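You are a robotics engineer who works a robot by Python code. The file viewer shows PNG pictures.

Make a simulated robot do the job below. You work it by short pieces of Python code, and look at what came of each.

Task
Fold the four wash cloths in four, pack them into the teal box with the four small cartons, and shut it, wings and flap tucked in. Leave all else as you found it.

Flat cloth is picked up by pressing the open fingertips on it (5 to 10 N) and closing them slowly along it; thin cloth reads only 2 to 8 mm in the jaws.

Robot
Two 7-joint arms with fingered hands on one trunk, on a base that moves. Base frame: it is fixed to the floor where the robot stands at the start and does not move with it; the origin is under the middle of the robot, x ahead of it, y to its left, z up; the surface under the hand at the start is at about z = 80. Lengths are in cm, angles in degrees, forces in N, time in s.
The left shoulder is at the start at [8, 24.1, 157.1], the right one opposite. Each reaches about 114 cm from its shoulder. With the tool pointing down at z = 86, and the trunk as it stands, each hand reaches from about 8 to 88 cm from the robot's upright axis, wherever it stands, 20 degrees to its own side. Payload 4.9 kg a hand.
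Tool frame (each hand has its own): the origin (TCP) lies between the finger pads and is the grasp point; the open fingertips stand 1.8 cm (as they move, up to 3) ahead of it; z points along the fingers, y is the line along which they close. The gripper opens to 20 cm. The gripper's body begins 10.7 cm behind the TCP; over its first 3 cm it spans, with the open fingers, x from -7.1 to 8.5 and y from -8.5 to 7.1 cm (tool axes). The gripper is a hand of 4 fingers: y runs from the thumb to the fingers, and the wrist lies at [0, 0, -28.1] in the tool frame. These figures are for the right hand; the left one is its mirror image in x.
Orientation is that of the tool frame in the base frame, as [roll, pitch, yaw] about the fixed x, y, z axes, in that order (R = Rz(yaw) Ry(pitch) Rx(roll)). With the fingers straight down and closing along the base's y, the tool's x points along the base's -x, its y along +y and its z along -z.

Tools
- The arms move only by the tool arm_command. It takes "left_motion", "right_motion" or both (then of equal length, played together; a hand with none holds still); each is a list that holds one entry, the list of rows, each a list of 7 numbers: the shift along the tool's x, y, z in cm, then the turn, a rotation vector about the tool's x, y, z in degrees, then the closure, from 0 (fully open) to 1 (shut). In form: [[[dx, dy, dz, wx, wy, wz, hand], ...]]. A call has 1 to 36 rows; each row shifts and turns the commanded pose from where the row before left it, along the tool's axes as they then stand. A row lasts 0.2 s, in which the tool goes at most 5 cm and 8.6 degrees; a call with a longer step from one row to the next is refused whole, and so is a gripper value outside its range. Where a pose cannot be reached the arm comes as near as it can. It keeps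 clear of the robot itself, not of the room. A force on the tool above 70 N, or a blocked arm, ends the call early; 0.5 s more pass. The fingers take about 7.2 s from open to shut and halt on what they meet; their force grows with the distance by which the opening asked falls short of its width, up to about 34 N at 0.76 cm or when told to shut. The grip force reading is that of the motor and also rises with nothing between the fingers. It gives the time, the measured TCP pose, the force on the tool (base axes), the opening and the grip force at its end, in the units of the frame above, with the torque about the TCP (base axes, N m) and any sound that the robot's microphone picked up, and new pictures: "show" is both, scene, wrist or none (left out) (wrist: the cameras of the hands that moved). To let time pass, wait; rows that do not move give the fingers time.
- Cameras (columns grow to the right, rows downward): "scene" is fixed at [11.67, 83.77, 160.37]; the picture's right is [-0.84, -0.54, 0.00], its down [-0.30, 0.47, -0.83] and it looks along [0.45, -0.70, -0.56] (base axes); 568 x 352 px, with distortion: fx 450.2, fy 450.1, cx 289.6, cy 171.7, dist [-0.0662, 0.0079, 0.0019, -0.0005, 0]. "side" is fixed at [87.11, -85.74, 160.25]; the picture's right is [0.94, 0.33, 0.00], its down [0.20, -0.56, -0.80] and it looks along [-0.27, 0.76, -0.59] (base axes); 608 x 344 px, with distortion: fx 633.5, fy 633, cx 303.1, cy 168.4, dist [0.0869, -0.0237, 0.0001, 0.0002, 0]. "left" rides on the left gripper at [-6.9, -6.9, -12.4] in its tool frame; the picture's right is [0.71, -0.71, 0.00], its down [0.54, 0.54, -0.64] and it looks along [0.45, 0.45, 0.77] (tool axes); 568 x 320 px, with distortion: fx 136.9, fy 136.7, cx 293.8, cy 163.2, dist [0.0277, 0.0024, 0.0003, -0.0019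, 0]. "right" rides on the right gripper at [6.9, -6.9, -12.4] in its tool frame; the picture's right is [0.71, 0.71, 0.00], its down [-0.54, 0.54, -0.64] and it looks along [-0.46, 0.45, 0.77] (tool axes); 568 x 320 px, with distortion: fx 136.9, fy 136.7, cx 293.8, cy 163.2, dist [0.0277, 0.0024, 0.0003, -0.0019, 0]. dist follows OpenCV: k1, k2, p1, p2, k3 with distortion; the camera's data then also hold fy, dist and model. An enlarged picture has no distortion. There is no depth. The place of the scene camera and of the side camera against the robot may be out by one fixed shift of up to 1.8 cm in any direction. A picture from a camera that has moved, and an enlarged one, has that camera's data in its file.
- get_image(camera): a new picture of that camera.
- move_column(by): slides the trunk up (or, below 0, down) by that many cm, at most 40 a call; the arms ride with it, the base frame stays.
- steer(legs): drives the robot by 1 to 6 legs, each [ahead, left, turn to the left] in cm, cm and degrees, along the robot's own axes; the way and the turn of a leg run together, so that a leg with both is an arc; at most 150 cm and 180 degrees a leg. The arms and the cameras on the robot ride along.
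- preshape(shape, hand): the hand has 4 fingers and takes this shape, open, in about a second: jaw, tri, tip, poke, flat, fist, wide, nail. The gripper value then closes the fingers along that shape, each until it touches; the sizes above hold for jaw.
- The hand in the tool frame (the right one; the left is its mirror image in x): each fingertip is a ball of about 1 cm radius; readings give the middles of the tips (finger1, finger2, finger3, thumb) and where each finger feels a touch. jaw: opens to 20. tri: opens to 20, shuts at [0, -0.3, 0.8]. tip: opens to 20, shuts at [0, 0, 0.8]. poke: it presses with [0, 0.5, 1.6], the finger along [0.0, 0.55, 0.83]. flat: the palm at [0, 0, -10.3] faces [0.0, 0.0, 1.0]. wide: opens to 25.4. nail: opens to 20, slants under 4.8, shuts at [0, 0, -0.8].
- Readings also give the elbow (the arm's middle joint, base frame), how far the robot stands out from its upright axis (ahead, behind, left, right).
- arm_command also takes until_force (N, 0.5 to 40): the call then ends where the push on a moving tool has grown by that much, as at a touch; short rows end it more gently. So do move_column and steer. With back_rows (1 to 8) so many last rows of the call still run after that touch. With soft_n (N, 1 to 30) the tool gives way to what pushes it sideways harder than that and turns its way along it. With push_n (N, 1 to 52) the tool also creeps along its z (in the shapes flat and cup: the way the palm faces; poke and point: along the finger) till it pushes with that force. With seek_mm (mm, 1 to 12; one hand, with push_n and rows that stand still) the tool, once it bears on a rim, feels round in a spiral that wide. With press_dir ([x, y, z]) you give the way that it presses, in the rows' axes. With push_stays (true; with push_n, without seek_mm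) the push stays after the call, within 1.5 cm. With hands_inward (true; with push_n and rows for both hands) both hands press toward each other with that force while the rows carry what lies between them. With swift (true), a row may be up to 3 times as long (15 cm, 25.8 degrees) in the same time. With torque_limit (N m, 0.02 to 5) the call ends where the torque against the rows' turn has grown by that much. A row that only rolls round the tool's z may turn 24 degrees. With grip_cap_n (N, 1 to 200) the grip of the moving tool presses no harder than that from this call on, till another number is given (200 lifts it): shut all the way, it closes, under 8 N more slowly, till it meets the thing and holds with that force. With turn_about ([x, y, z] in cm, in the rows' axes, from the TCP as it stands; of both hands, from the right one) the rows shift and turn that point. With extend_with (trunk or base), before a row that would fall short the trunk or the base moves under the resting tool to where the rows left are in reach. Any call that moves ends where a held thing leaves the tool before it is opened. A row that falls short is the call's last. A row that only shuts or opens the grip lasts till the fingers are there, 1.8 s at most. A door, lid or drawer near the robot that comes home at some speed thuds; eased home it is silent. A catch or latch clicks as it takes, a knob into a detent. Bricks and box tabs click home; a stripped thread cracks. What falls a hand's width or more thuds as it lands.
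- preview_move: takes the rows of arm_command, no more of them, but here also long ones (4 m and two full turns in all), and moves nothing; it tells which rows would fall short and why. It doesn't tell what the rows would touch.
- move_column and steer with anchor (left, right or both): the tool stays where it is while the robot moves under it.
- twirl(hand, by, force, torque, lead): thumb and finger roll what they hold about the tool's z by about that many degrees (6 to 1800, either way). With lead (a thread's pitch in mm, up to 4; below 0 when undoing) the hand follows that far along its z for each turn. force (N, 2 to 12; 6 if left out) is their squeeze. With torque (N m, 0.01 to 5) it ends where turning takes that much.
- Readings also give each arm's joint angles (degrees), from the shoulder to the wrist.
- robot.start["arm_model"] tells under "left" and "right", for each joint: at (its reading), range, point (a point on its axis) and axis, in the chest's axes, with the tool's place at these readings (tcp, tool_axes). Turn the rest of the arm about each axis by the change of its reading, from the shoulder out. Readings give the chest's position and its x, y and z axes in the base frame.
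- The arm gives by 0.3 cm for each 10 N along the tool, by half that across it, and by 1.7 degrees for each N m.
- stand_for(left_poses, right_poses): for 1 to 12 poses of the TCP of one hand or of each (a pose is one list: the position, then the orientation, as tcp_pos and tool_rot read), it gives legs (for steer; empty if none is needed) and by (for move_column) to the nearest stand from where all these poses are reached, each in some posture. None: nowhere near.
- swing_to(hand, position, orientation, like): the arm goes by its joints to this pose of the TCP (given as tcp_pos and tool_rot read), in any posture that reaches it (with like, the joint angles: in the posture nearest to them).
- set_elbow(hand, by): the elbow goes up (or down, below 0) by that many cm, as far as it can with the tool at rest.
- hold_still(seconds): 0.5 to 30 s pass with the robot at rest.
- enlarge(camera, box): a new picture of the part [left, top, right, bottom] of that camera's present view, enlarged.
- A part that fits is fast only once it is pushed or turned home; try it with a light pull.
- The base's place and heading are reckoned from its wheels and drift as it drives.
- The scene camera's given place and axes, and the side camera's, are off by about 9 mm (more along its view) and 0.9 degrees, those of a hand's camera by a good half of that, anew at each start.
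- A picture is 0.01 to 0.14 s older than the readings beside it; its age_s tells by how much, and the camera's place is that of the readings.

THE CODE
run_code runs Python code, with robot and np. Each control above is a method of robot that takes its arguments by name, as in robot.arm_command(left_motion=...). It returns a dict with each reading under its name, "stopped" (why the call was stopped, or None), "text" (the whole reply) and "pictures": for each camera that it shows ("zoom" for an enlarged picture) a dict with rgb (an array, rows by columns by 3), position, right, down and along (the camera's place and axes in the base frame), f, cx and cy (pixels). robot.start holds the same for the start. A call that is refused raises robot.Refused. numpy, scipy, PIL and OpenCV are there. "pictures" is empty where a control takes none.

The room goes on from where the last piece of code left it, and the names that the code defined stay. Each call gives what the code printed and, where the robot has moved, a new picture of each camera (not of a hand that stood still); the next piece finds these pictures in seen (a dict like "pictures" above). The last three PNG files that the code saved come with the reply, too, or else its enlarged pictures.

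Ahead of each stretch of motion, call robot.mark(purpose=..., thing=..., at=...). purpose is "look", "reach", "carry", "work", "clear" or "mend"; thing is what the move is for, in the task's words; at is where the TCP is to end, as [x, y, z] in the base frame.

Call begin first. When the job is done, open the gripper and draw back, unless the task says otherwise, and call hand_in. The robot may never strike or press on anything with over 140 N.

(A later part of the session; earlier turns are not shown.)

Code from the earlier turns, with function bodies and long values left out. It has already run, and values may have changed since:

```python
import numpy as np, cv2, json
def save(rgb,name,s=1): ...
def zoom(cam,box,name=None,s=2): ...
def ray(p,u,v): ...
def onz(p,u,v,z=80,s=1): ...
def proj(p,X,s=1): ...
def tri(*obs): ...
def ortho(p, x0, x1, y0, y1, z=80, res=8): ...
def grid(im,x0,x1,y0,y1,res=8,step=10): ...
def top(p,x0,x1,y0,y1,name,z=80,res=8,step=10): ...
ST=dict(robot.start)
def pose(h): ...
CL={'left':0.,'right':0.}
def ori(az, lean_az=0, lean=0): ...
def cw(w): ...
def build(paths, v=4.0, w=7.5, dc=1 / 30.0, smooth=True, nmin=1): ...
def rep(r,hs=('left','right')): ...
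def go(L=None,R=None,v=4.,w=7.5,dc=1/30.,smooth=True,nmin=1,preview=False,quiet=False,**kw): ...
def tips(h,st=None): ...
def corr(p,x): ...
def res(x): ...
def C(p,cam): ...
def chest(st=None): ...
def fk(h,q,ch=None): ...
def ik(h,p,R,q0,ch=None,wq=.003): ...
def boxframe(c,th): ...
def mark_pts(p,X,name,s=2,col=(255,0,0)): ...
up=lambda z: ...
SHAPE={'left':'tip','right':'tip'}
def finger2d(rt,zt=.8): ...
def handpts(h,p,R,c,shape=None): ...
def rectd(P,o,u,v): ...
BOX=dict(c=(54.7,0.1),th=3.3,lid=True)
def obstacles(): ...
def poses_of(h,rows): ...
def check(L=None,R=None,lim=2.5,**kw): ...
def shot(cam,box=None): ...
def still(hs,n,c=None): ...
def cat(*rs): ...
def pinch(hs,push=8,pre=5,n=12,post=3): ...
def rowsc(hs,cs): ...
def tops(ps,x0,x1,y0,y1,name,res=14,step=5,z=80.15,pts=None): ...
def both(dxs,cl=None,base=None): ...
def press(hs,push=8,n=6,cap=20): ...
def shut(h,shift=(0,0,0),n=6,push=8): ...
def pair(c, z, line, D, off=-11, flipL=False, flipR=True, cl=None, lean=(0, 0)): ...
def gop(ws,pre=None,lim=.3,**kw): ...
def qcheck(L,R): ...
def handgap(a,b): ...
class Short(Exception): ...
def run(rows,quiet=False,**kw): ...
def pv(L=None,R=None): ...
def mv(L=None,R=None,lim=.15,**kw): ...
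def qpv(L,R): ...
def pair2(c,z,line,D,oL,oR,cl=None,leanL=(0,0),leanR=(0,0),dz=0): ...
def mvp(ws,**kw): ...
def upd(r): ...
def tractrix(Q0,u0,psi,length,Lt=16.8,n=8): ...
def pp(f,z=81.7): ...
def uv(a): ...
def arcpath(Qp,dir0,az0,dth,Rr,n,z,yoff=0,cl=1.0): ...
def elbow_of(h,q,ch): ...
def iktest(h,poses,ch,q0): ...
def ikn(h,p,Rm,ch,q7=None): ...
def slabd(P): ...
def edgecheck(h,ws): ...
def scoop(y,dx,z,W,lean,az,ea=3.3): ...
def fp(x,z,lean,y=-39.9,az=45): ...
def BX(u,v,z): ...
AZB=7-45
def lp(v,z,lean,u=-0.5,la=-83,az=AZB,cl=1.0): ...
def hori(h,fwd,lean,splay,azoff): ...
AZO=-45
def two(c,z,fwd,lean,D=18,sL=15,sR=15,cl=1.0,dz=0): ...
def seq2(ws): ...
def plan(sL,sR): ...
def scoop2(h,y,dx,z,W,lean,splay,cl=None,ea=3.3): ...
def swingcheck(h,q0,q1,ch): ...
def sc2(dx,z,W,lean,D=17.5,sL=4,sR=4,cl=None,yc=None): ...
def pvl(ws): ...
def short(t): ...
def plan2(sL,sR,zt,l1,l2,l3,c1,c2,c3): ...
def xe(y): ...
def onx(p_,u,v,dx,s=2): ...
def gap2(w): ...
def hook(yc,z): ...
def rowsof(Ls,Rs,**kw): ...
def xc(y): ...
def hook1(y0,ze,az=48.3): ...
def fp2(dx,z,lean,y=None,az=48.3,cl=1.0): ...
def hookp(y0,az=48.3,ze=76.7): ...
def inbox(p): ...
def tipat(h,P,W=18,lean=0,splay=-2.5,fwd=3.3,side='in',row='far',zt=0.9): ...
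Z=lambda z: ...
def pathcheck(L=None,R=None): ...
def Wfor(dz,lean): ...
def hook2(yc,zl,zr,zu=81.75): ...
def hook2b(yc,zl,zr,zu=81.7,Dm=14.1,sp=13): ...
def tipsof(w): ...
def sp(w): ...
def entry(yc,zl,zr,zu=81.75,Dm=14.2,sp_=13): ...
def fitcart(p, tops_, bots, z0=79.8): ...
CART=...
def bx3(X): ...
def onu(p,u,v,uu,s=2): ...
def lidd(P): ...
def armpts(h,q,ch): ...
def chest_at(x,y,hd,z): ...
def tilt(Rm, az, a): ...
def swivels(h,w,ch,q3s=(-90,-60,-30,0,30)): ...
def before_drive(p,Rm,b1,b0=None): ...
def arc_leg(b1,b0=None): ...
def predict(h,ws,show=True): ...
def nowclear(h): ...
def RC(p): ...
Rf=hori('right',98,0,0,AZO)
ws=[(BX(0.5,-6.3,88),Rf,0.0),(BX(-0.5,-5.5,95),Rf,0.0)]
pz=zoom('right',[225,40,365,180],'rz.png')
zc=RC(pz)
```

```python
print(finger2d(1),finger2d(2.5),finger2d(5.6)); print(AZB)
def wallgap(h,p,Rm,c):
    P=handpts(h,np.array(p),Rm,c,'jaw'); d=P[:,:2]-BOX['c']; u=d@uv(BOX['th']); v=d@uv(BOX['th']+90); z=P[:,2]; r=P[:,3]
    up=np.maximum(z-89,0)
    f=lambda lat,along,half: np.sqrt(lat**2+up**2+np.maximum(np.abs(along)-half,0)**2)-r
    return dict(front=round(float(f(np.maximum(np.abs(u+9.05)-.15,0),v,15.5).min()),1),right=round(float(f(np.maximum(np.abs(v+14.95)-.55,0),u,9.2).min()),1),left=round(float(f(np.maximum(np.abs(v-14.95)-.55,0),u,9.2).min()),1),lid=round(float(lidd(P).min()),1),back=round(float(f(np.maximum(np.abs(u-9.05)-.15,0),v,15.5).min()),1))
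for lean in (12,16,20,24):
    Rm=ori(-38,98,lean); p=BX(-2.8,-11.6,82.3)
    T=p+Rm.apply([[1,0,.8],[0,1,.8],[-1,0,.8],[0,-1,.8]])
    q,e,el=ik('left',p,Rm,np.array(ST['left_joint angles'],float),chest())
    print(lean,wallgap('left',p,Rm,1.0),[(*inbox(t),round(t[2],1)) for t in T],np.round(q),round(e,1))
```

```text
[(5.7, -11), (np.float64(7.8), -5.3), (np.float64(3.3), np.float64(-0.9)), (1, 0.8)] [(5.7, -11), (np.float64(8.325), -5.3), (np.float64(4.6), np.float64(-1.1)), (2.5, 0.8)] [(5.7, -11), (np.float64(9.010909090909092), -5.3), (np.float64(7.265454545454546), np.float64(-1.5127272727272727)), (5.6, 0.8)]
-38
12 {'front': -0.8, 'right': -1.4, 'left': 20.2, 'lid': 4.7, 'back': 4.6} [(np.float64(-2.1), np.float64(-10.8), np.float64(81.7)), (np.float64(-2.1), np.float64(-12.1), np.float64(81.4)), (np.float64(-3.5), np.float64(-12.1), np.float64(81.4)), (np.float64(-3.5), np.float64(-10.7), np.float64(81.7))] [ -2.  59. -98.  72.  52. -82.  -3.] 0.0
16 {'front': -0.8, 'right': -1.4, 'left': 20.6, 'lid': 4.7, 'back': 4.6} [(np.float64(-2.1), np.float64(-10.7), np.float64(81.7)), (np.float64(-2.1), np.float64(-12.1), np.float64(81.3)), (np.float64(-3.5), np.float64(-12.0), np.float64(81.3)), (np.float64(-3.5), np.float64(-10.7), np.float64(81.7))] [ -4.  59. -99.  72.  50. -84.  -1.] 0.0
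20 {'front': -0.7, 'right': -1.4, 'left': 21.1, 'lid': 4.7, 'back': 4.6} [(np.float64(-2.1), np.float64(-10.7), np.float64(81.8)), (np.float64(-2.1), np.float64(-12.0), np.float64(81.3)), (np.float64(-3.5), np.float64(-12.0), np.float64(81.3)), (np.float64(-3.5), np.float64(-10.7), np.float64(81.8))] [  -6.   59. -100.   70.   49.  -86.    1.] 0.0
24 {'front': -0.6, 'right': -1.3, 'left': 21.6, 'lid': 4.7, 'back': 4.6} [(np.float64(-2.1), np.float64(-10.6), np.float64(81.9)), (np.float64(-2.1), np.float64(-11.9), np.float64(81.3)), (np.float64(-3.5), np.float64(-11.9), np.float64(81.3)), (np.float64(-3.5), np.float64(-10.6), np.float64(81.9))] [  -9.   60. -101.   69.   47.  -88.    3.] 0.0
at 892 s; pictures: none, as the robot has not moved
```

```python
for la in (-82,-100,-110):
  for lean in (22,28,34):
    Rm=ori(-38,la,lean); p=BX(-2.2,-11.4,82.5)
    T=p+Rm.apply([[1,0,.8],[0,1,.8],[-1,0,.8],[0,-1,.8]])
    q,e,el=ik('left',p,Rm,np.array(ST['left_joint angles'],float),chest())
    P=handpts('left',p,Rm,1.0,'jaw'); low=[(*map(float,inbox(a[:3])),round(float(a[2]-a[3]),1)) for a in P if a[2]-a[3]<83.2 and inbox(a[:3])[1]>-9.5]
    print(la,lean,wallgap('left',p,Rm,1.0),[(*map(float,inbox(t)),round(float(t[2]),1)) for t in T],np.round(q),round(e,1),round(float(lidd(armpts('left',q,chest())).min()),1)); print('    low',min(low,key=lambda a:a[2]) if low else None, max(low,key=lambda a:a[1]) if low else None)
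```

```text
-82 22 {'front': -0.3, 'right': -1.2, 'left': 15.4, 'lid': 4.1, 'back': 4.0} [(-1.5, -11.1, 81.5), (-1.5, -12.4, 82.0), (-2.9, -12.3, 82.0), (-2.9, -11.0, 81.5)] [ 10.  53. -89.  66.  77. -70. -32.] 0.0 6.9
    low (0.2, -8.9, 81.0) (-6.6, -5.8, 82.9)
-82 28 {'front': -0.2, 'right': -0.7, 'left': 14.1, 'lid': 4.1, 'back': 4.0} [(-1.5, -11.2, 81.5), (-1.5, -12.4, 82.1), (-2.9, -12.4, 82.1), (-2.9, -11.1, 81.5)] [ 10.  52. -86.  63.  83. -70. -38.] 0.0 6.9
    low (-4.5, -8.9, 80.7) (-7.6, -4.0, 83.1)
-82 34 {'front': -0.2, 'right': -0.1, 'left': 12.8, 'lid': 4.1, 'back': 4.0} [(-1.5, -11.3, 81.4), (-1.5, -12.4, 82.2), (-2.9, -12.4, 82.2), (-2.9, -11.3, 81.4)] [ 10.  50. -83.  58.  88. -71. -45.] 0.0 6.9
    low (0.2, -9.0, 80.5) (-7.6, -3.8, 82.3)
-100 22 {'front': 0.4, 'right': -1.4, 'left': 15.6, 'lid': 2.5, 'back': 3.5} [(-1.6, -11.1, 81.4), (-1.6, -12.4, 81.9), (-3.0, -12.3, 82.1), (-3.0, -11.0, 81.6)] [  3.  56. -87.  58.  81. -75. -34.] 0.0 3.7
    low (0.2, -9.0, 80.8) (2.7, -6.0, 82.5)
-100 28 {'front': 0.5, 'right': -1.3, 'left': 14.3, 'lid': 1.6, 'back': 3.3} [(-1.6, -11.2, 81.4), (-1.6, -12.4, 82.0), (-3.0, -12.4, 82.2), (-3.0, -11.1, 81.6)] [  2.  55. -84.  51.  87. -77. -40.] 0.0 2.8
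    low (0.2, -9.0, 80.5) (3.9, -4.4, 82.5)
-100 34 {'front': 0.6, 'right': -0.6, 'left': 13.1, 'lid': 0.9, 'back': 3.1} [(-1.7, -11.3, 81.3), (-1.6, -12.5, 82.1), (-3.0, -12.4, 82.3), (-3.1, -11.2, 81.6)] [ -1.  54. -80.  43.  92. -80. -48.] 0.0 2.1
    low (0.2, -9.1, 80.2) (3.9, -3.9, 82.7)
-110 22 {'front': 0.7, 'right': -1.4, 'left': 16.0, 'lid': 0.8, 'back': 3.2} [(-1.7, -11.0, 81.4), (-1.6, -12.4, 81.9), (-3.0, -12.3, 82.1), (-3.0, -11.0, 81.6)] [ -0.  57. -87.  53.  83. -78. -34.] 0.0 2.0
    low (0.2, -9.0, 80.7) (4.1, -4.7, 83.2)
-110 28 {'front': 0.9, 'right': -1.4, 'left': 14.8, 'lid': -0.5, 'back': 2.9} [(-1.7, -11.1, 81.3), (-1.7, -12.4, 81.9), (-3.0, -12.3, 82.2), (-3.1, -11.0, 81.6)] [ -4.  56. -83.  45.  88. -81. -41.] 0.0 0.7
    low (0.2, -9.1, 80.4) (4.2, -4.6, 82.2)
-110 34 {'front': 1.0, 'right': -1.1, 'left': 13.6, 'lid': -1.7, 'back': 2.2} [(-1.8, -11.2, 81.3), (-1.7, -12.5, 82.0), (-3.1, -12.3, 82.4), (-3.1, -11.1, 81.7)] [ -9.  57. -79.  33.  93. -84. -50.] 0.0 -0.5
    low (0.2, -9.1, 80.0) (4.2, -4.2, 82.5)
at 892 s; pictures: none, as the robot has not moved
```

```python
print(inbox(np.array([71.1,2.4,80])), inbox(np.array([72.3,1.4,80])))
az=1.5; cc=np.array([71.1,2.4])
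SHAPE['right']='jaw'
q0=np.array(ST['right_joint angles'],float)
for l1,l2,du in ((10,6,1),(6,3,1.2),(4,2,1.5),(0,0,1.8),(6,0,1.5)):
    Rg=tilt(tilt(hori('right',90+az,0,0,AZO),az,l1),az-90,l2); p=np.array([*(cc+du*uv(az)),82.5])
    r_=1+9.3/2; T=p+Rg.apply([[r_,0,.8],[0,r_,.8],[-r_,0,.8],[0,-r_,.8]])
    q=q0.copy()
    for w in (BX(-3,-26,98),BX(8,-35,97),BX(20,-28,94),BX(20,-12,90),p): q,e,el=ik('right',w,Rg,q,chest())
    print(l1,l2,du,wallgap('right',p,Rg,cw(9.3)),np.round(T[:,2],1),np.round(q),round(e,1),round(float(lidd(armpts('right',q,chest())).min()),1))
SHAPE['right']='flat'
```

```text
[17.2 -4. ] [18.3 -5.1]
10 6 1 {'front': 19.5, 'right': 3.5, 'left': 11.5, 'lid': 1.2, 'back': 1.4} [82.  82.8 81.4 80.6] [ 28.  59. -85.  46.  76. -71. -72.] 0.0 4.4
6 3 1.2 {'front': 19.3, 'right': 3.7, 'left': 11.1, 'lid': 1.0, 'back': 1.2} [81.9 82.3 81.5 81.1] [ 27.  60. -86.  48.  72. -72. -67.] 0.0 2.9
4 2 1.5 {'front': 19.5, 'right': 3.8, 'left': 11.0, 'lid': 1.2, 'back': 1.4} [81.8 82.1 81.6 81.3] [ 27.  60. -87.  48.  70. -72. -65.] 0.0 2.3
0 0 1.8 {'front': 19.4, 'right': 3.9, 'left': 10.8, 'lid': 1.1, 'back': 1.3} [81.7 81.7 81.7 81.7] [ 26.  60. -89.  50.  66. -72. -61.] 0.0 1.1
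6 0 1.5 {'front': 19.7, 'right': 4.1, 'left': 10.9, 'lid': 1.4, 'back': 1.6} [82.1 82.1 81.3 81.3] [ 23.  60. -86.  43.  72. -74. -68.] 0.0 2.3
at 892 s; pictures: none, as the robot has not moved
```

```python
az=1.5; cc=np.array([71.1,2.4])
Rg=tilt(tilt(hori('right',90+az,0,0,AZO),az,7),az-90,3)
pg=np.array([*(cc+1.3*uv(az)),82.5]); ph=pg+np.array([*(1.5*uv(8)),5.0])
w1=[(BX(-3,-25,97.5),Rf,0.0)]
o=predict('right',w1); print(pv(R=w1))
robot.mark(purpose='reach',thing='hand cream carton',at=list(map(float,ph)))
r=go(R=w1,v=4,quiet=True)
r=robot.preshape(shape='jaw',hand='right'); upd(r); SHAPE['right']='jaw'; CL['right']=0.0; rep(r,['right'])
ws=[(BX(2.5,-34.5,96.5),Rf,0.12),(BX(14,-35,95),Rg,0.27),(BX(22,-28,93),Rg,0.40),(BX(21.5,-13,90),Rg,cw(9.6)),(ph,Rg,cw(9.3))]
o=predict('right',ws); print(o.T); print(pv(R=ws))
```

```text
right arm 8.5 hand 0.7 at 0 of 8 ikerr 0.0 q end [  69.   57. -103.  124.   56.  -98.  -39.]
True
t 894.8 stopped: None
  right [53.96, -21.29, 97.48] [-179.9, 0.1, -127.3] F [-0.3, 0.1, -1.7] w 19.86 g 0.1 q [69.4, 56.8, -103.5, 125.2, 55.0, -98.9, -38.0]
right arm 5.7 hand 0.4 at 2 of 24 ikerr 0.0 q end [ 28.  62. -84.  50.  73. -76. -68.]
[[16.4 17.1 18.  19.2 19.7 19.5 19.7 20.2 20.9 20.8 20.3 19.7 19.4 19.  17.3 15.7 14.3 13.1 12.2 11.3  9.9  8.6  7.1  5.7]
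 [ 1.8  0.8  0.4  2.3  3.8  5.2  7.   5.3  4.2  3.2  2.5  3.1  4.6  6.1  6.   6.   5.7  4.6  4.3  4.2  3.9  3.5  3.1  2.7]
 [ 0.   0.   0.   0.   0.   0.   0.   0.   0.   0.   0.   0.   0.   0.   0.   0.   0.   0.   0.   0.   0.   0.   0.   0. ]]
True
at 895 s; pictures: scene, right, side
```

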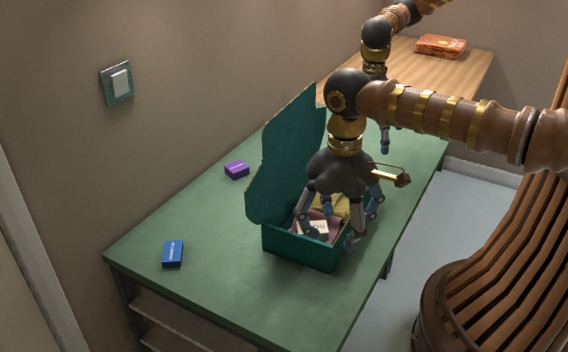

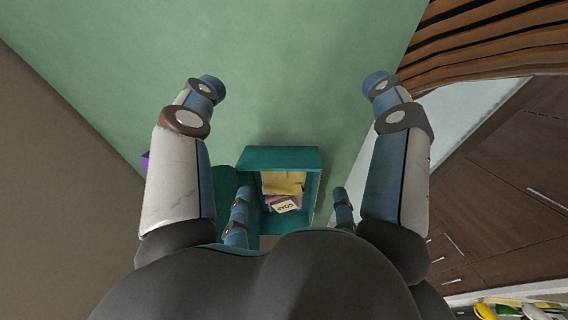

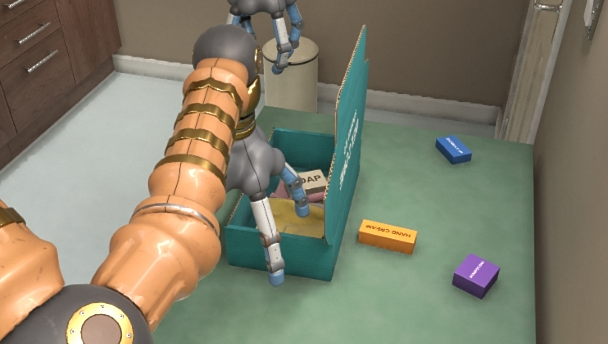

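```python
ws=[(BX(-2.2,-32.5,97),Rf,0.08),(BX(4,-36.5,96),Rf,0.17),(BX(14,-36,95),Rg,0.29),(BX(22,-28,93),Rg,0.40),(BX(21.5,-13,90),Rg,cw(9.6)),(ph,Rg,cw(9.3))]
o=predict('right',ws); print(o[:,1])
if o[:,1].min()>1.6 and pv(R=ws):
    r=go(R=ws,v=4,show='wrist'); print(nowclear('right'))
    pz=zoom('right',[200,90,380,240],'rz.png'); ps=zoom('side',[320,140,520,300],'s.png')
```

```text
right arm 5.7 hand 2.6 at 1 of 25 ikerr 0.0 q end [ 28.  63. -85.  50.  73. -76. -67.]
[2.8 2.6 3.2 3.2 4.1 5.6 6.8 8.  6.3 5.3 3.9 3.  3.2 4.5 6.1 6.  6.  5.8 4.6 4.3 4.2 3.9 3.5 3.1 2.7]
t 899.3 stopped: None
  right [73.82, 2.77, 87.54] [173.0, -2.9, -132.9] F [0.1, 1.0, -1.9] w 9.35 g 0.0 q [29.3, 61.7, -83.6, 52.6, 71.1, -77.3, -66.2]
  > right joints allow a turn about the tool's z of: [240.0, -100.0]
(5.6, 2.7)
at 899 s; pictures: scene, right, side, rz.png, s.png
```

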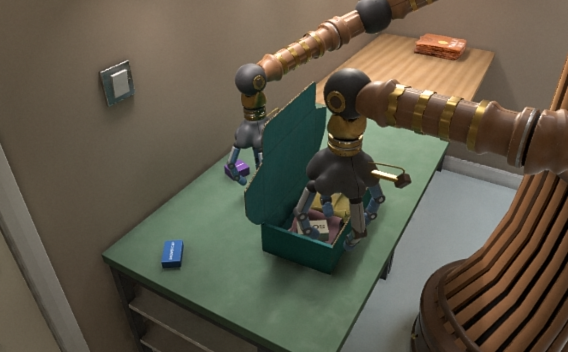

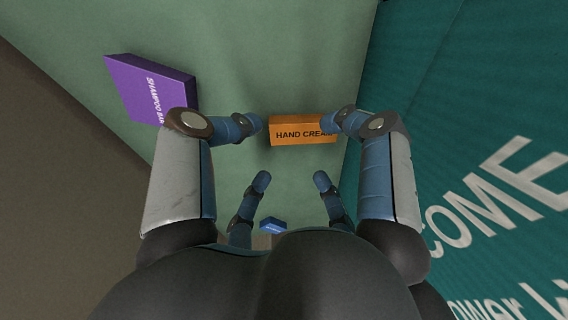

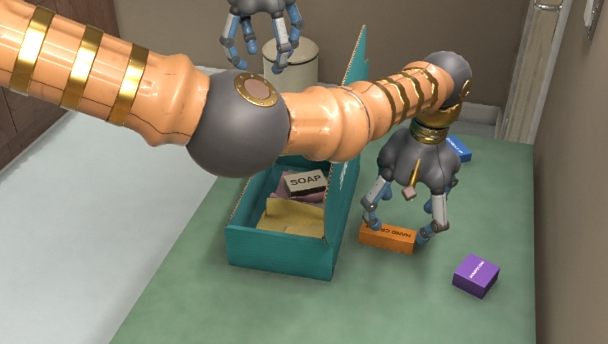

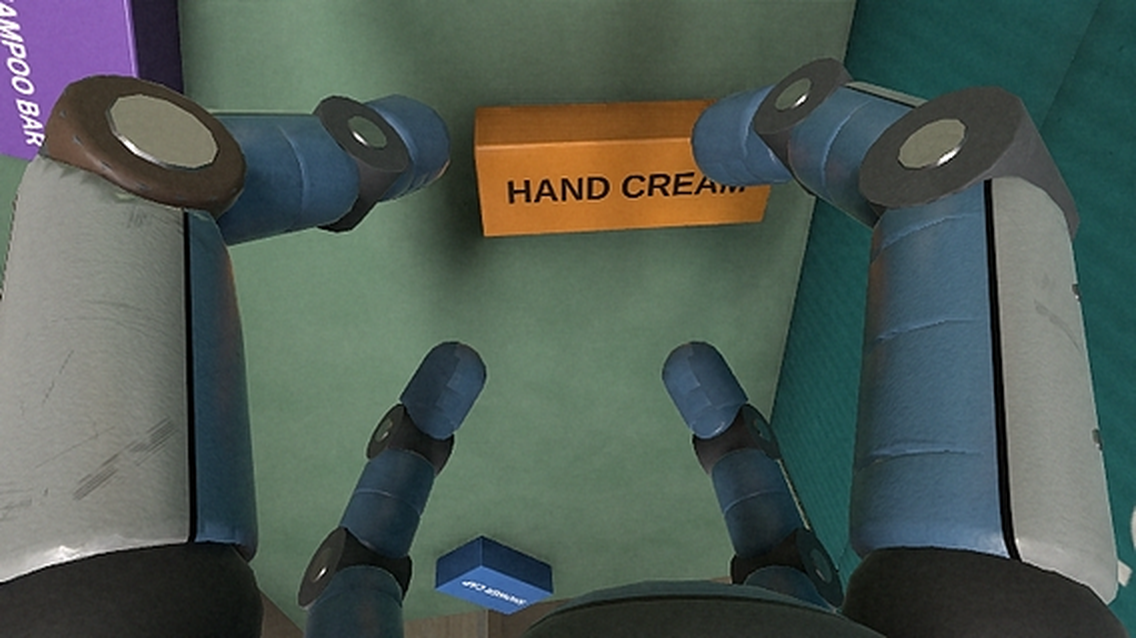

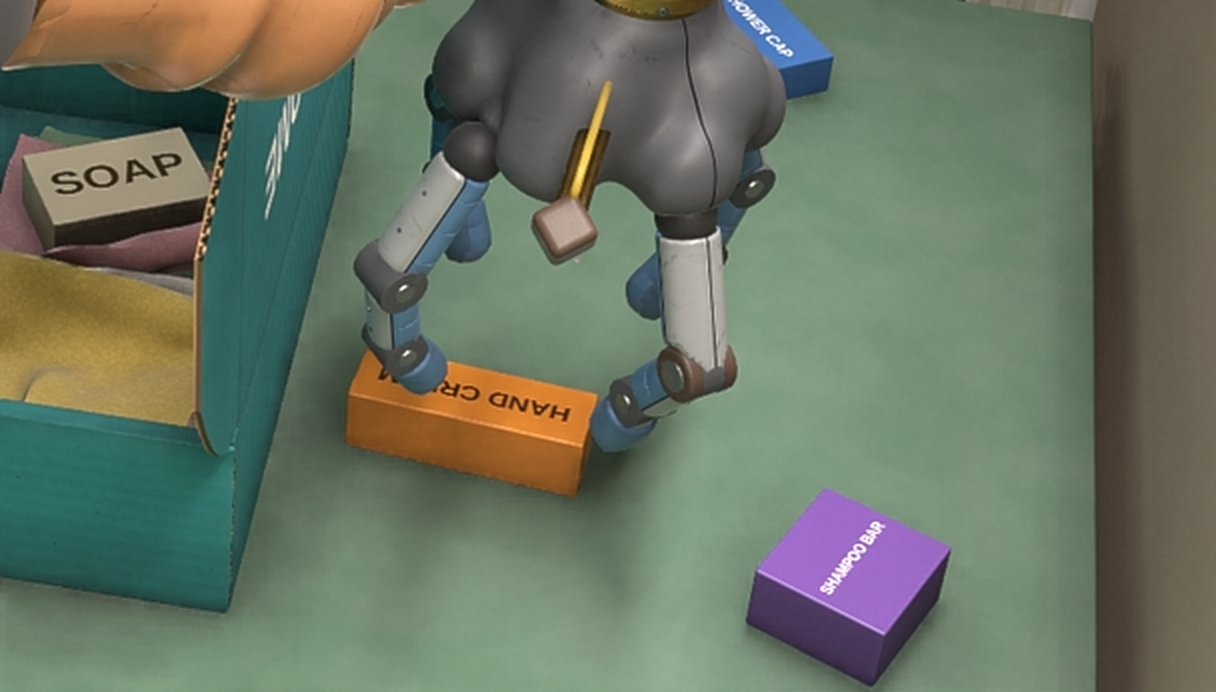

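```python
zc=RC(pz)
for n,px,z in [('top near +u',(476,146),82.6),('top far +u',(485,236),82.6),('top far -u',(764,221),82.6),('top near mid',(690,139),82.6),('bot near +u',(476,108),79.8),('bot near mid',(705,99),79.8),('box bottom a',(856,0),79.8),('box bottom b',(772,430),79.8)]:
    q=onz(zc,*px,z,2); print(n,np.round(q,2),inbox(q))
for px,z in [((436,583),81.85),((483,566),81.85),((552,592),81.85),((511,614),81.85),((483,536),79.8),((437,555),79.8),((552,566),79.8)]:
    print('cap',np.round(onz(zc,*px,z,2),1))
ps2=zoom('right',[90,40,230,150],'rz2.png')
```

```text
top near +u [76.23  0.96 82.6 ] [22.1 -6.1]
top far +u [76.18  4.29 82.6 ] [22.5 -2.8]
top far -u [66.21  4.11 82.6 ] [12.6 -1.6]
top near mid [69.53  0.88 82.6 ] [15.4 -5.2]
bot near +u [76.24  0.99 79.8 ] [22.1 -6.1]
bot near mid [68.24  0.78 79.8 ] [14.2 -5.2]
box bottom a [63.81 -2.43 79.8 ] [ 9.3 -7.7]
box bottom b [60.03 21.28 79.8 ] [ 8.9 16.3]
cap [81.3 32.9 81.8]
cap [78.  31.1 81.8]
cap [73.4 36.4 81.8]
cap [76.5 39.7 81.8]
cap [78.  31.  79.8]
cap [81.3 33.1 79.8]
cap [73.2 36.8 79.8]
at 899 s; pictures: rz2.png
```

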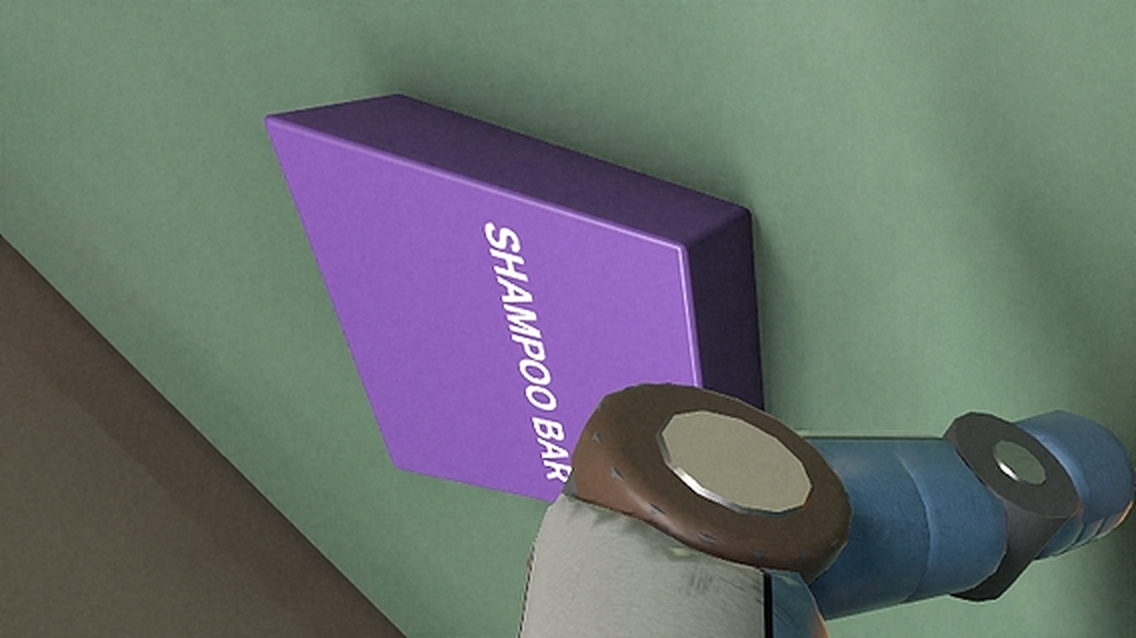

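```python
z2=RC(ps2)
S=[onz(z2,*px,z,2) for px,z in [((263,117),82.67),((684,247),82.67),((395,467),82.67),((400,94),79.8),((751,209),79.8)]]
print(np.round(S,2)); print('centre',(S[1]+S[2])/2, np.degrees(np.arctan2(*(S[0]-S[1])[1::-1])))
cc=np.array([71.2,2.52]); pg=np.array([*(cc+1.2*uv(1.2)),82.5])
ws=[(pg+[0.2,0,2],Rg,cw(9.3)),(pg,Rg,cw(9.0))]
o=predict('right',ws)
robot.mark(purpose='reach',thing='hand cream carton',at=list(map(float,pg)))
r=go(R=ws,v=1.6)
if r['stopped'] is None:
    r=run({'right':[[0,0,0,0,0,0,1.0]]*2},grip_cap_n=10,show='wrist'); CL['right']=1.0
    print(np.round(tips('right'),1))
    ps=zoom('side',[320,140,520,300],'s.png')
```

```text
[[89.14 -5.24 82.67]
 [84.07 -3.56 82.67]
 [90.93  0.27 82.67]
 [89.08 -5.23 79.8 ]
 [84.01 -3.56 79.8 ]]
centre [87.5  -1.64 82.67] -18.265863504950484
right arm 3.1 hand 1.3 at 2 of 3 ikerr 0.0 q end [ 26.  59. -84.  46.  71. -73. -69.]
t 900.8 stopped: None
  right [72.45, 2.57, 82.57] [173.2, -2.8, -133.4] F [1.6, -0.6, 2.8] w 8.94 g 0.0 q [27.2, 59.3, -85.3, 48.4, 70.9, -72.9, -67.1]
  > right_touch: [-, -, -, [-0.59, -5.81, 1.85]]
  > right joints allow a turn about the tool's z of: [250.0, -100.0]
t 903.3 stopped: None
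  right [72.39, 2.6, 82.45] [173.0, -2.9, -133.4] F [0.6, 0.3, -0.6] w 4.79 g 10.1 q [27.2, 59.2, -85.2, 48.3, 71.1, -72.8, -67.2]
  > right_touch: [[2.51, 0.12, 0.73], [0.14, 2.52, 0.86], [-2.59, -0.26, 0.67], [-0.42, -2.6, 0.73]]
  > right joints allow a turn about the tool's z of: [250.0, -100.0]
[[70.5  0.1 81.9]
 [70.2  5.  82.1]
 [74.2  5.1 81.7]
 [74.6  0.4 81.4]]
at 903 s; pictures: scene, right, side, s.png
```

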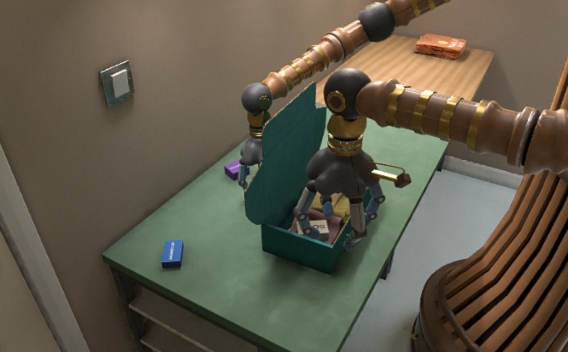

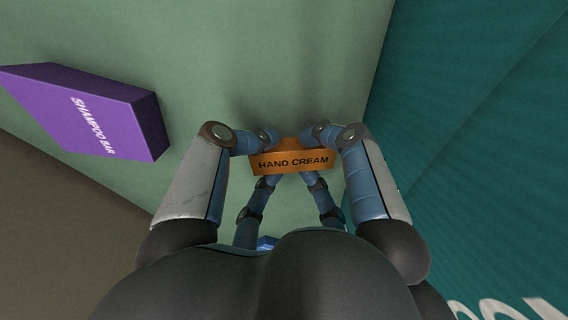

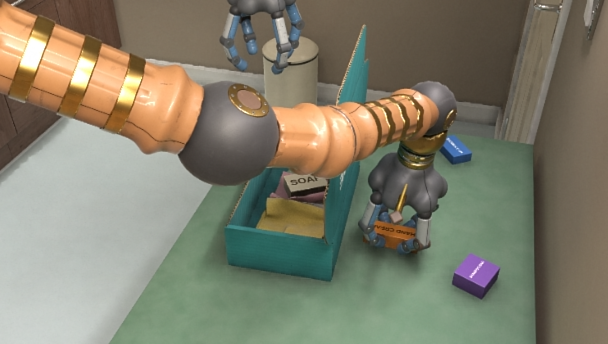

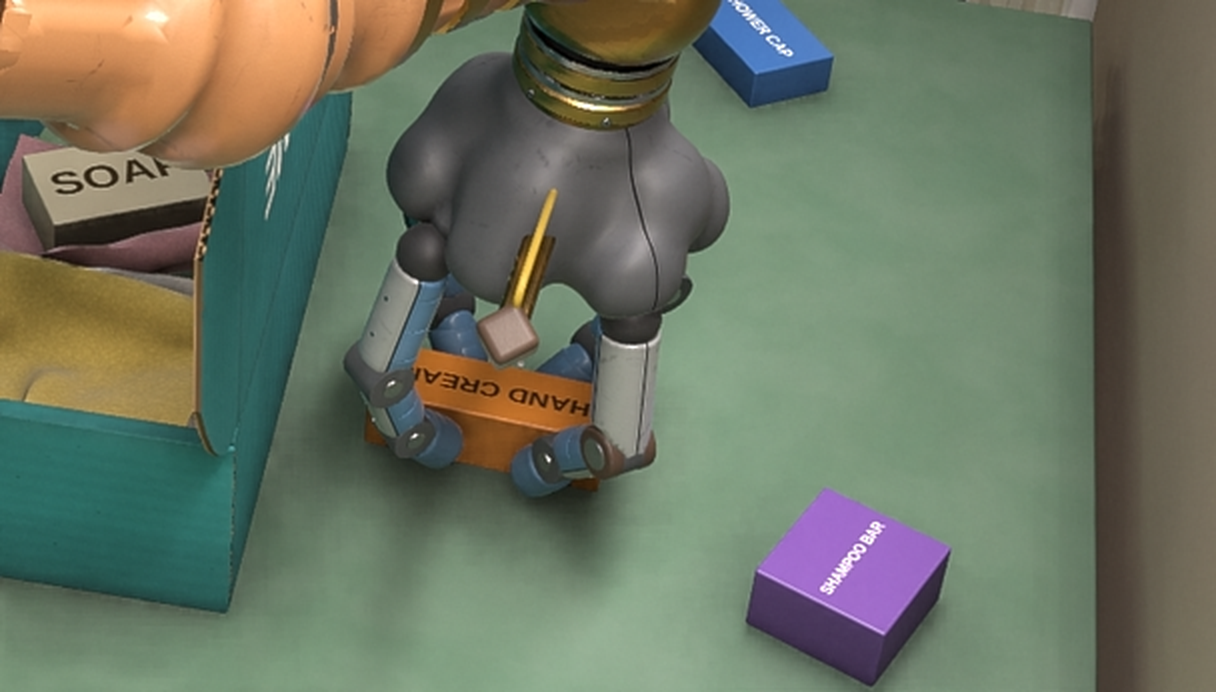

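```python
cg=cw(4.8)
Rp=tilt(tilt(hori('right',98,0,0,AZO),8,4),-82,3)
pp=BX(-0.2,-1.6,84.8)
def wsx(c): return [(pg+[1.5,-0.3,4],Rg,c),(BX(21,-14,90.5),Rg,c),(BX(20,-28,93),Rg,c),(BX(14,-34,95),Rp,c),(BX(4,-34,96),Rp,c),(BX(-2,-27,96),Rp,c),(BX(-2,-10,95),Rp,c),(BX(-1,-2.5,92),Rp,c),(BX(-0.4,-1.6,87.3),Rp,c)]
CL['right']=cg; o=predict('right',wsx(cg)); print(o[:,1]); CL['right']=1.0
print(wallgap('right',pp,Rp,cw(7)))
robot.mark(purpose='carry',thing='hand cream carton',at=list(map(float,pp)))
if o[:,1].min()>1.0 and pv(R=wsx(1.0)):
    r=go(R=wsx(1.0),v=[2.2,3.8,4,4,4,4,4,3.5,2.2],show='wrist')
    pz=zoom('right',[200,70,380,230],'rz.png'); ps=zoom('side',[200,100,400,290],'s.png')
```

```text
right arm 3.2 hand 1.3 at 20 of 35 ikerr 0.0 q end [ 34.  54. -90.  85.  58. -83. -44.]
[2.4 3.1 3.4 3.6 3.9 4.1 3.9 4.2 4.9 4.7 4.6 3.8 2.2 2.3 4.  4.9 6.3 5.5 4.5 2.8 1.3 1.7 3.1 3.1 3.1 3.1 3.1 3.1 3.1 3.1 2.8 2.5 2.1 1.8 1.5]
{'front': 1.6, 'right': 4.9, 'left': 8.6, 'lid': 1.2, 'back': 1.1}
t 909.0 stopped: None
  right [53.28, 2.15, 87.33] [174.9, -0.6, -126.9] F [-0.4, 0.8, -1.1] w 4.83 g 9.8 q [35.3, 52.6, -90.1, 86.2, 56.5, -84.2, -43.8]
  > right_touch: [[2.56, 0.2, 0.68], [0.19, 2.63, 0.77], [-2.7, -0.27, 0.6], [-0.49, -2.81, 0.68]]
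  > right joints allow a turn about the tool's z of: [240.0, -130.0]
at 909 s; pictures: scene, right, side, rz.png, s.png
```

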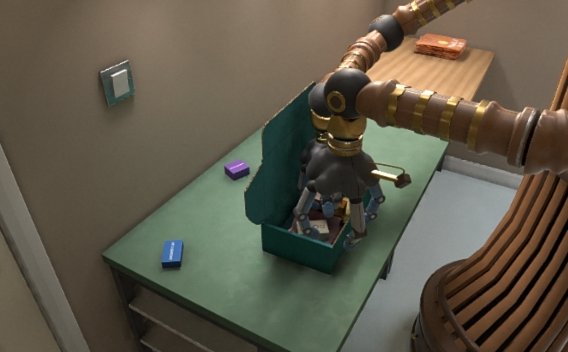

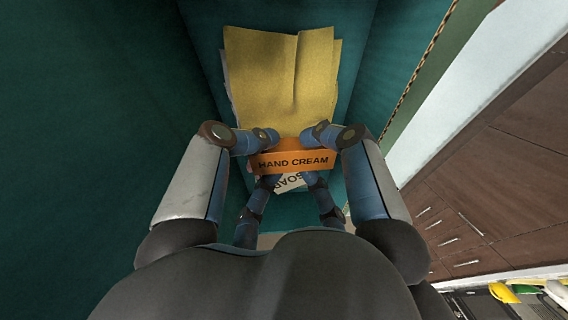

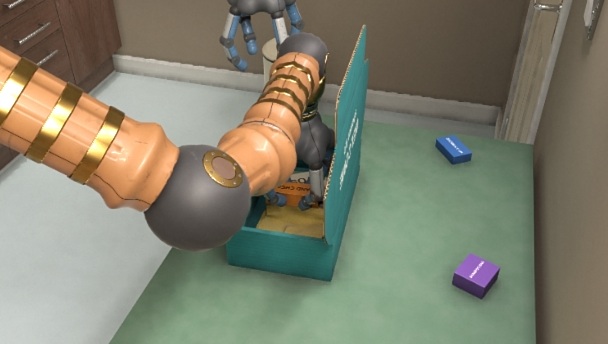

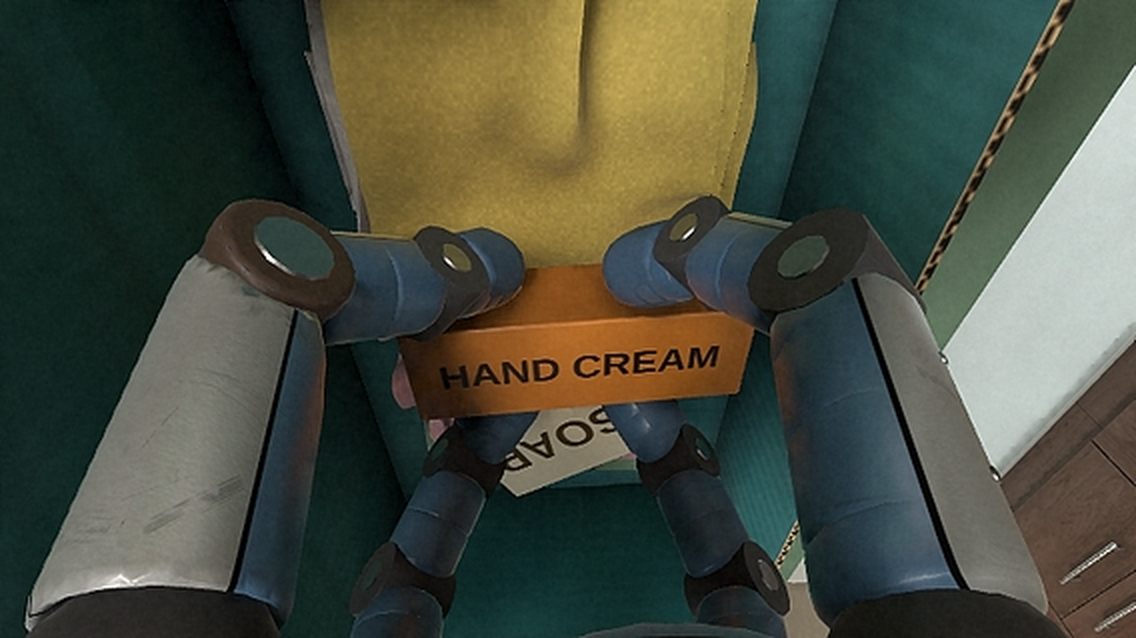

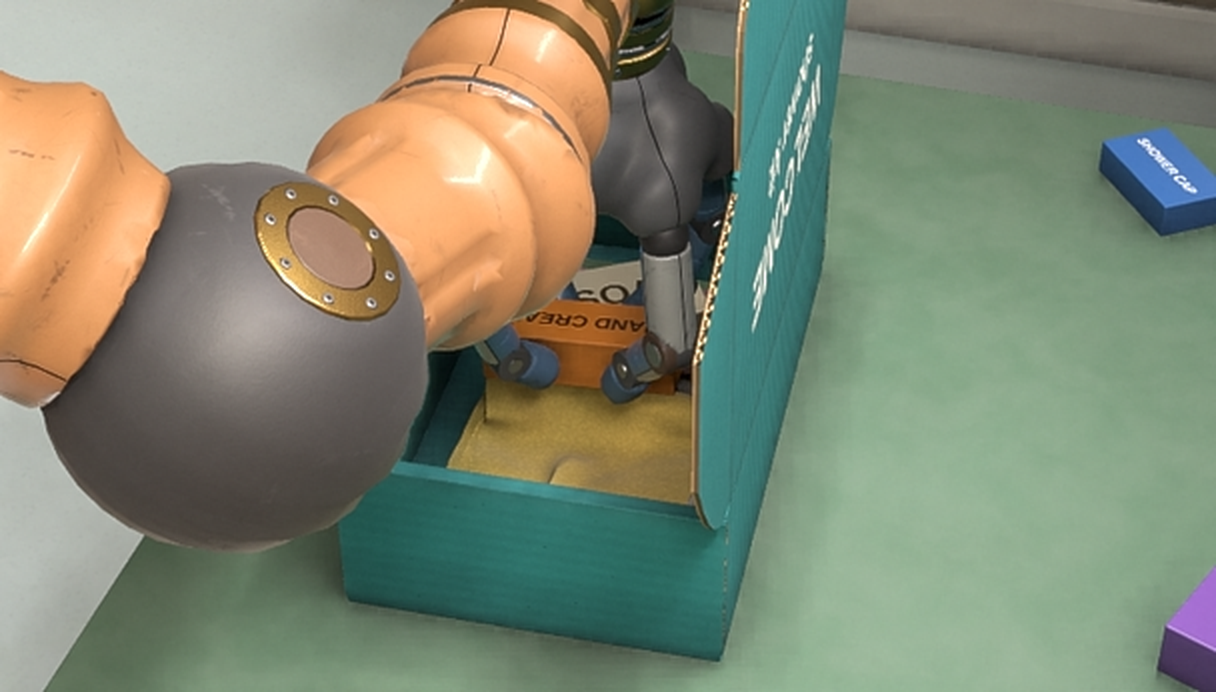

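```python
r=go(R=[(BX(-0.2,-1.6,84.6),Rp,1.0)],v=0.9)
robot.mark(purpose='clear',thing='hand cream carton',at=list(map(float,BX(-1.5,-4,94))))
r=run({'right':[[0,0,0,0,0,0,cw(6.8)]]},show='wrist'); CL['right']=cw(6.8)
pz=zoom('right',[200,70,380,230],'rz.png')
sc=np.array([87.5,-1.64]); saz=-18.3
for fw in (saz+135,saz+45):
  for ln in (4,8):
    Rs=tilt(hori('right',fw,0,0,AZO),-150,ln); psg=np.array([*sc,82.5])
    ws=[(BX(-1,-2,91),Rp,cw(6.8)),(BX(-2.3,-10,95),Rp,cw(6.8)),(BX(-2.5,-27,96),Rp,cw(6.8)),(BX(3,-34.5,96),Rp,cw(7)),(BX(14,-34,95),Rp,cw(8)),(BX(28,-21,91),Rs,cw(9)),(psg+[-0.8,-1,5],Rs,cw(9)),(psg,Rs,cw(9))]
    print(fw,ln); o=predict('right',ws); print(pv(R=ws))
```

```text
t 910.4 stopped: None
  right [53.53, 2.34, 84.61] [174.8, -0.6, -126.9] F [-0.3, 0.2, 0.1] w 4.83 g 10.4 q [34.4, 51.8, -91.2, 82.6, 56.0, -81.1, -45.2]
  > right_touch: [[2.42, 0.01, 0.64], [0.13, 2.53, 0.72], [-2.73, -0.18, 0.67], [-0.57, -2.75, 0.72]]
  > right joints allow a turn about the tool's z of: [240.0, -130.0]
t 911.6 stopped: None
  right [53.52, 2.35, 84.56] [174.9, -0.6, -126.9] F [-0.5, 0.3, -2.0] w 6.9 g 0.0 q [34.3, 51.8, -91.2, 82.6, 55.9, -81.1, -45.2]
  > right joints allow a turn about the tool's z of: [240.0, -130.0]
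116.7 4
right arm 3.2 hand 1.5 at 0 of 36 ikerr 0.3 q end [  14.   64.  -83.   11.   76.  -62. -116.]
['right hand would fall short: row 23 (row 23: the arm is stretched; short by 0.4 cm and 0.0 degrees; the last pose is in reach with the trunk moved by -5.0 cm; with extend_with the robot looks for a place from which the rows are in reach)']
False
116.7 8
right arm 3.2 hand 1.5 at 0 of 36 ikerr 0.0 q end [  25.   63.  -87.   31.   69.  -61. -103.]
True
26.7 4
right arm 3.2 hand 1.5 at 0 of 40 ikerr 0.3 q end [ 14.  63. -71.  11.  65. -63. -26.]
['right hand would fall short: row 27 (row 27: the arm is stretched; short by 0.4 cm and 0.0 degrees; the last pose is in reach with the trunk moved by -5.0 cm; with extend_with the robot looks for a place from which the rows are in reach)']
False
26.7 8
right arm 3.2 hand 1.5 at 0 of 40 ikerr 0.0 q end [ 24.  60. -75.  31.  57. -64. -15.]
True
at 912 s; pictures: scene, right, side, rz.png
```

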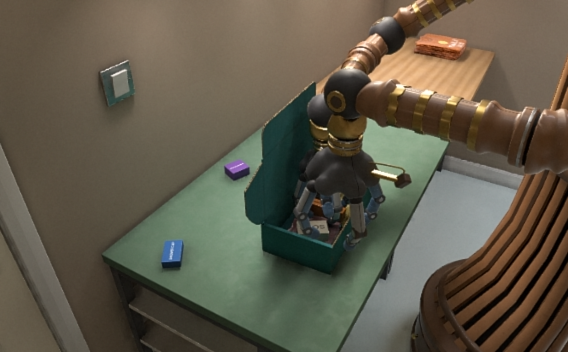

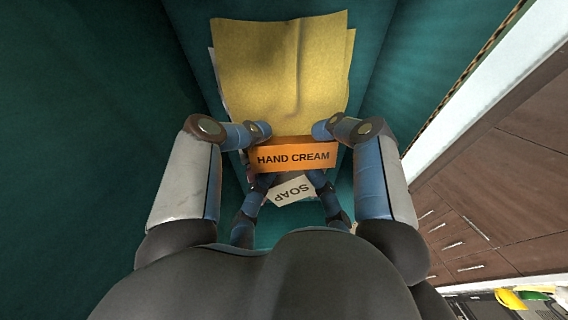

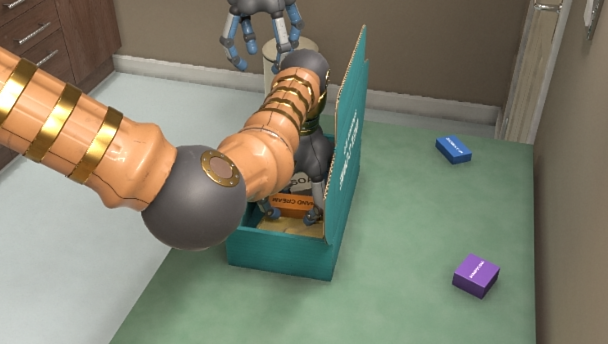

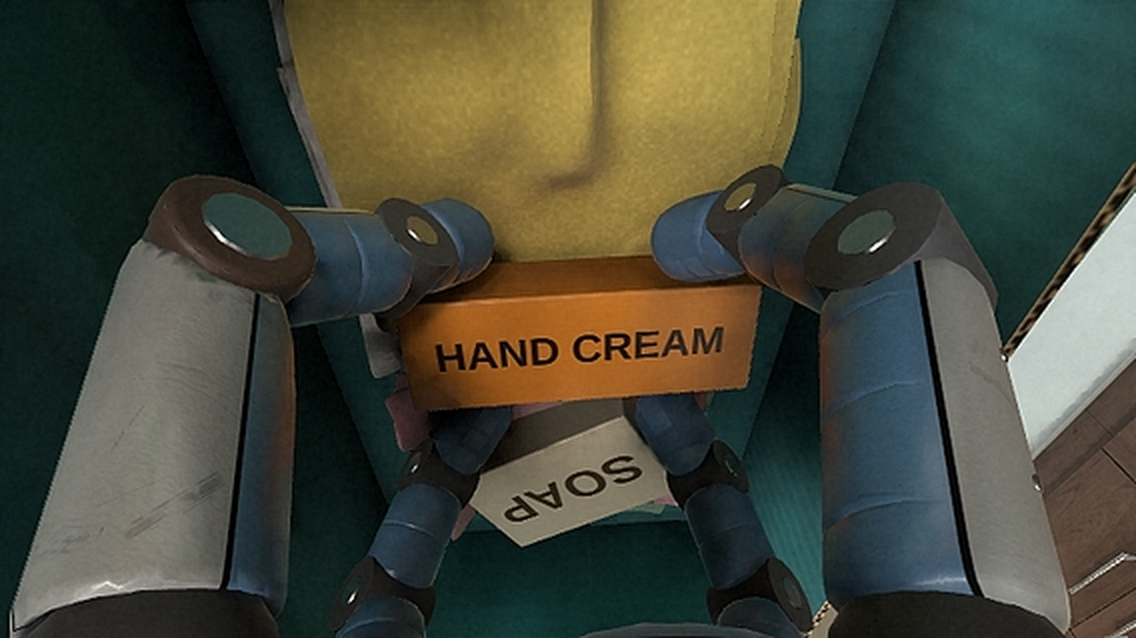

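```python
Rs=tilt(hori('right',saz+135,0,0,AZO),-150,8); psg=np.array([*sc,82.55])
ws=[(BX(-0.9,-1.9,90),Rp,cw(6.8)),(BX(-2.3,-9,95),Rp,cw(6.8)),(BX(-2.6,-27,96),Rp,cw(6.8)),(BX(3,-34.5,96),Rp,cw(7)),(BX(14,-34,95),Rp,cw(8)),(BX(28,-21,91),Rs,cw(9.2)),(psg+[-0.6,-0.6,4.5],Rs,cw(9.2))]
o=predict('right',ws); print(o[:,1])
robot.mark(purpose='reach',thing='shampoo bar carton',at=list(map(float,psg)))
r=go(R=ws,v=[2.5,3.8,4,4,4,4,3],show='wrist')
pz=zoom('right',[210,80,380,210],'rz.png'); ps=zoom('side',[200,100,400,290],'s.png')
```

```text
right arm 3.2 hand 1.5 at 0 of 34 ikerr 0.0 q end [ 32.  65. -90.  46.  66. -66. -96.]
[ 1.5  1.8  2.2  2.6  3.   3.3  3.3  3.4  3.4  3.5  3.5  3.5  3.6  2.2  1.8  2.9  4.6  5.2  6.4  5.6  4.4  3.1  1.9  1.5  2.3  3.7  5.2  6.6  8.1
  9.1 10.  10.9 11.8 12.7]
t 917.5 stopped: None
  right [86.87, -2.01, 87.1] [-174.6, 5.8, -108.1] F [-0.9, 0.9, -0.4] w 9.11 g 0.0 q [33.6, 64.2, -87.9, 48.6, 63.7, -68.1, -94.8]
  > right joints allow a turn about the tool's z of: [280.0, -70.0]
at 918 s; pictures: scene, right, side, rz.png, s.png
```

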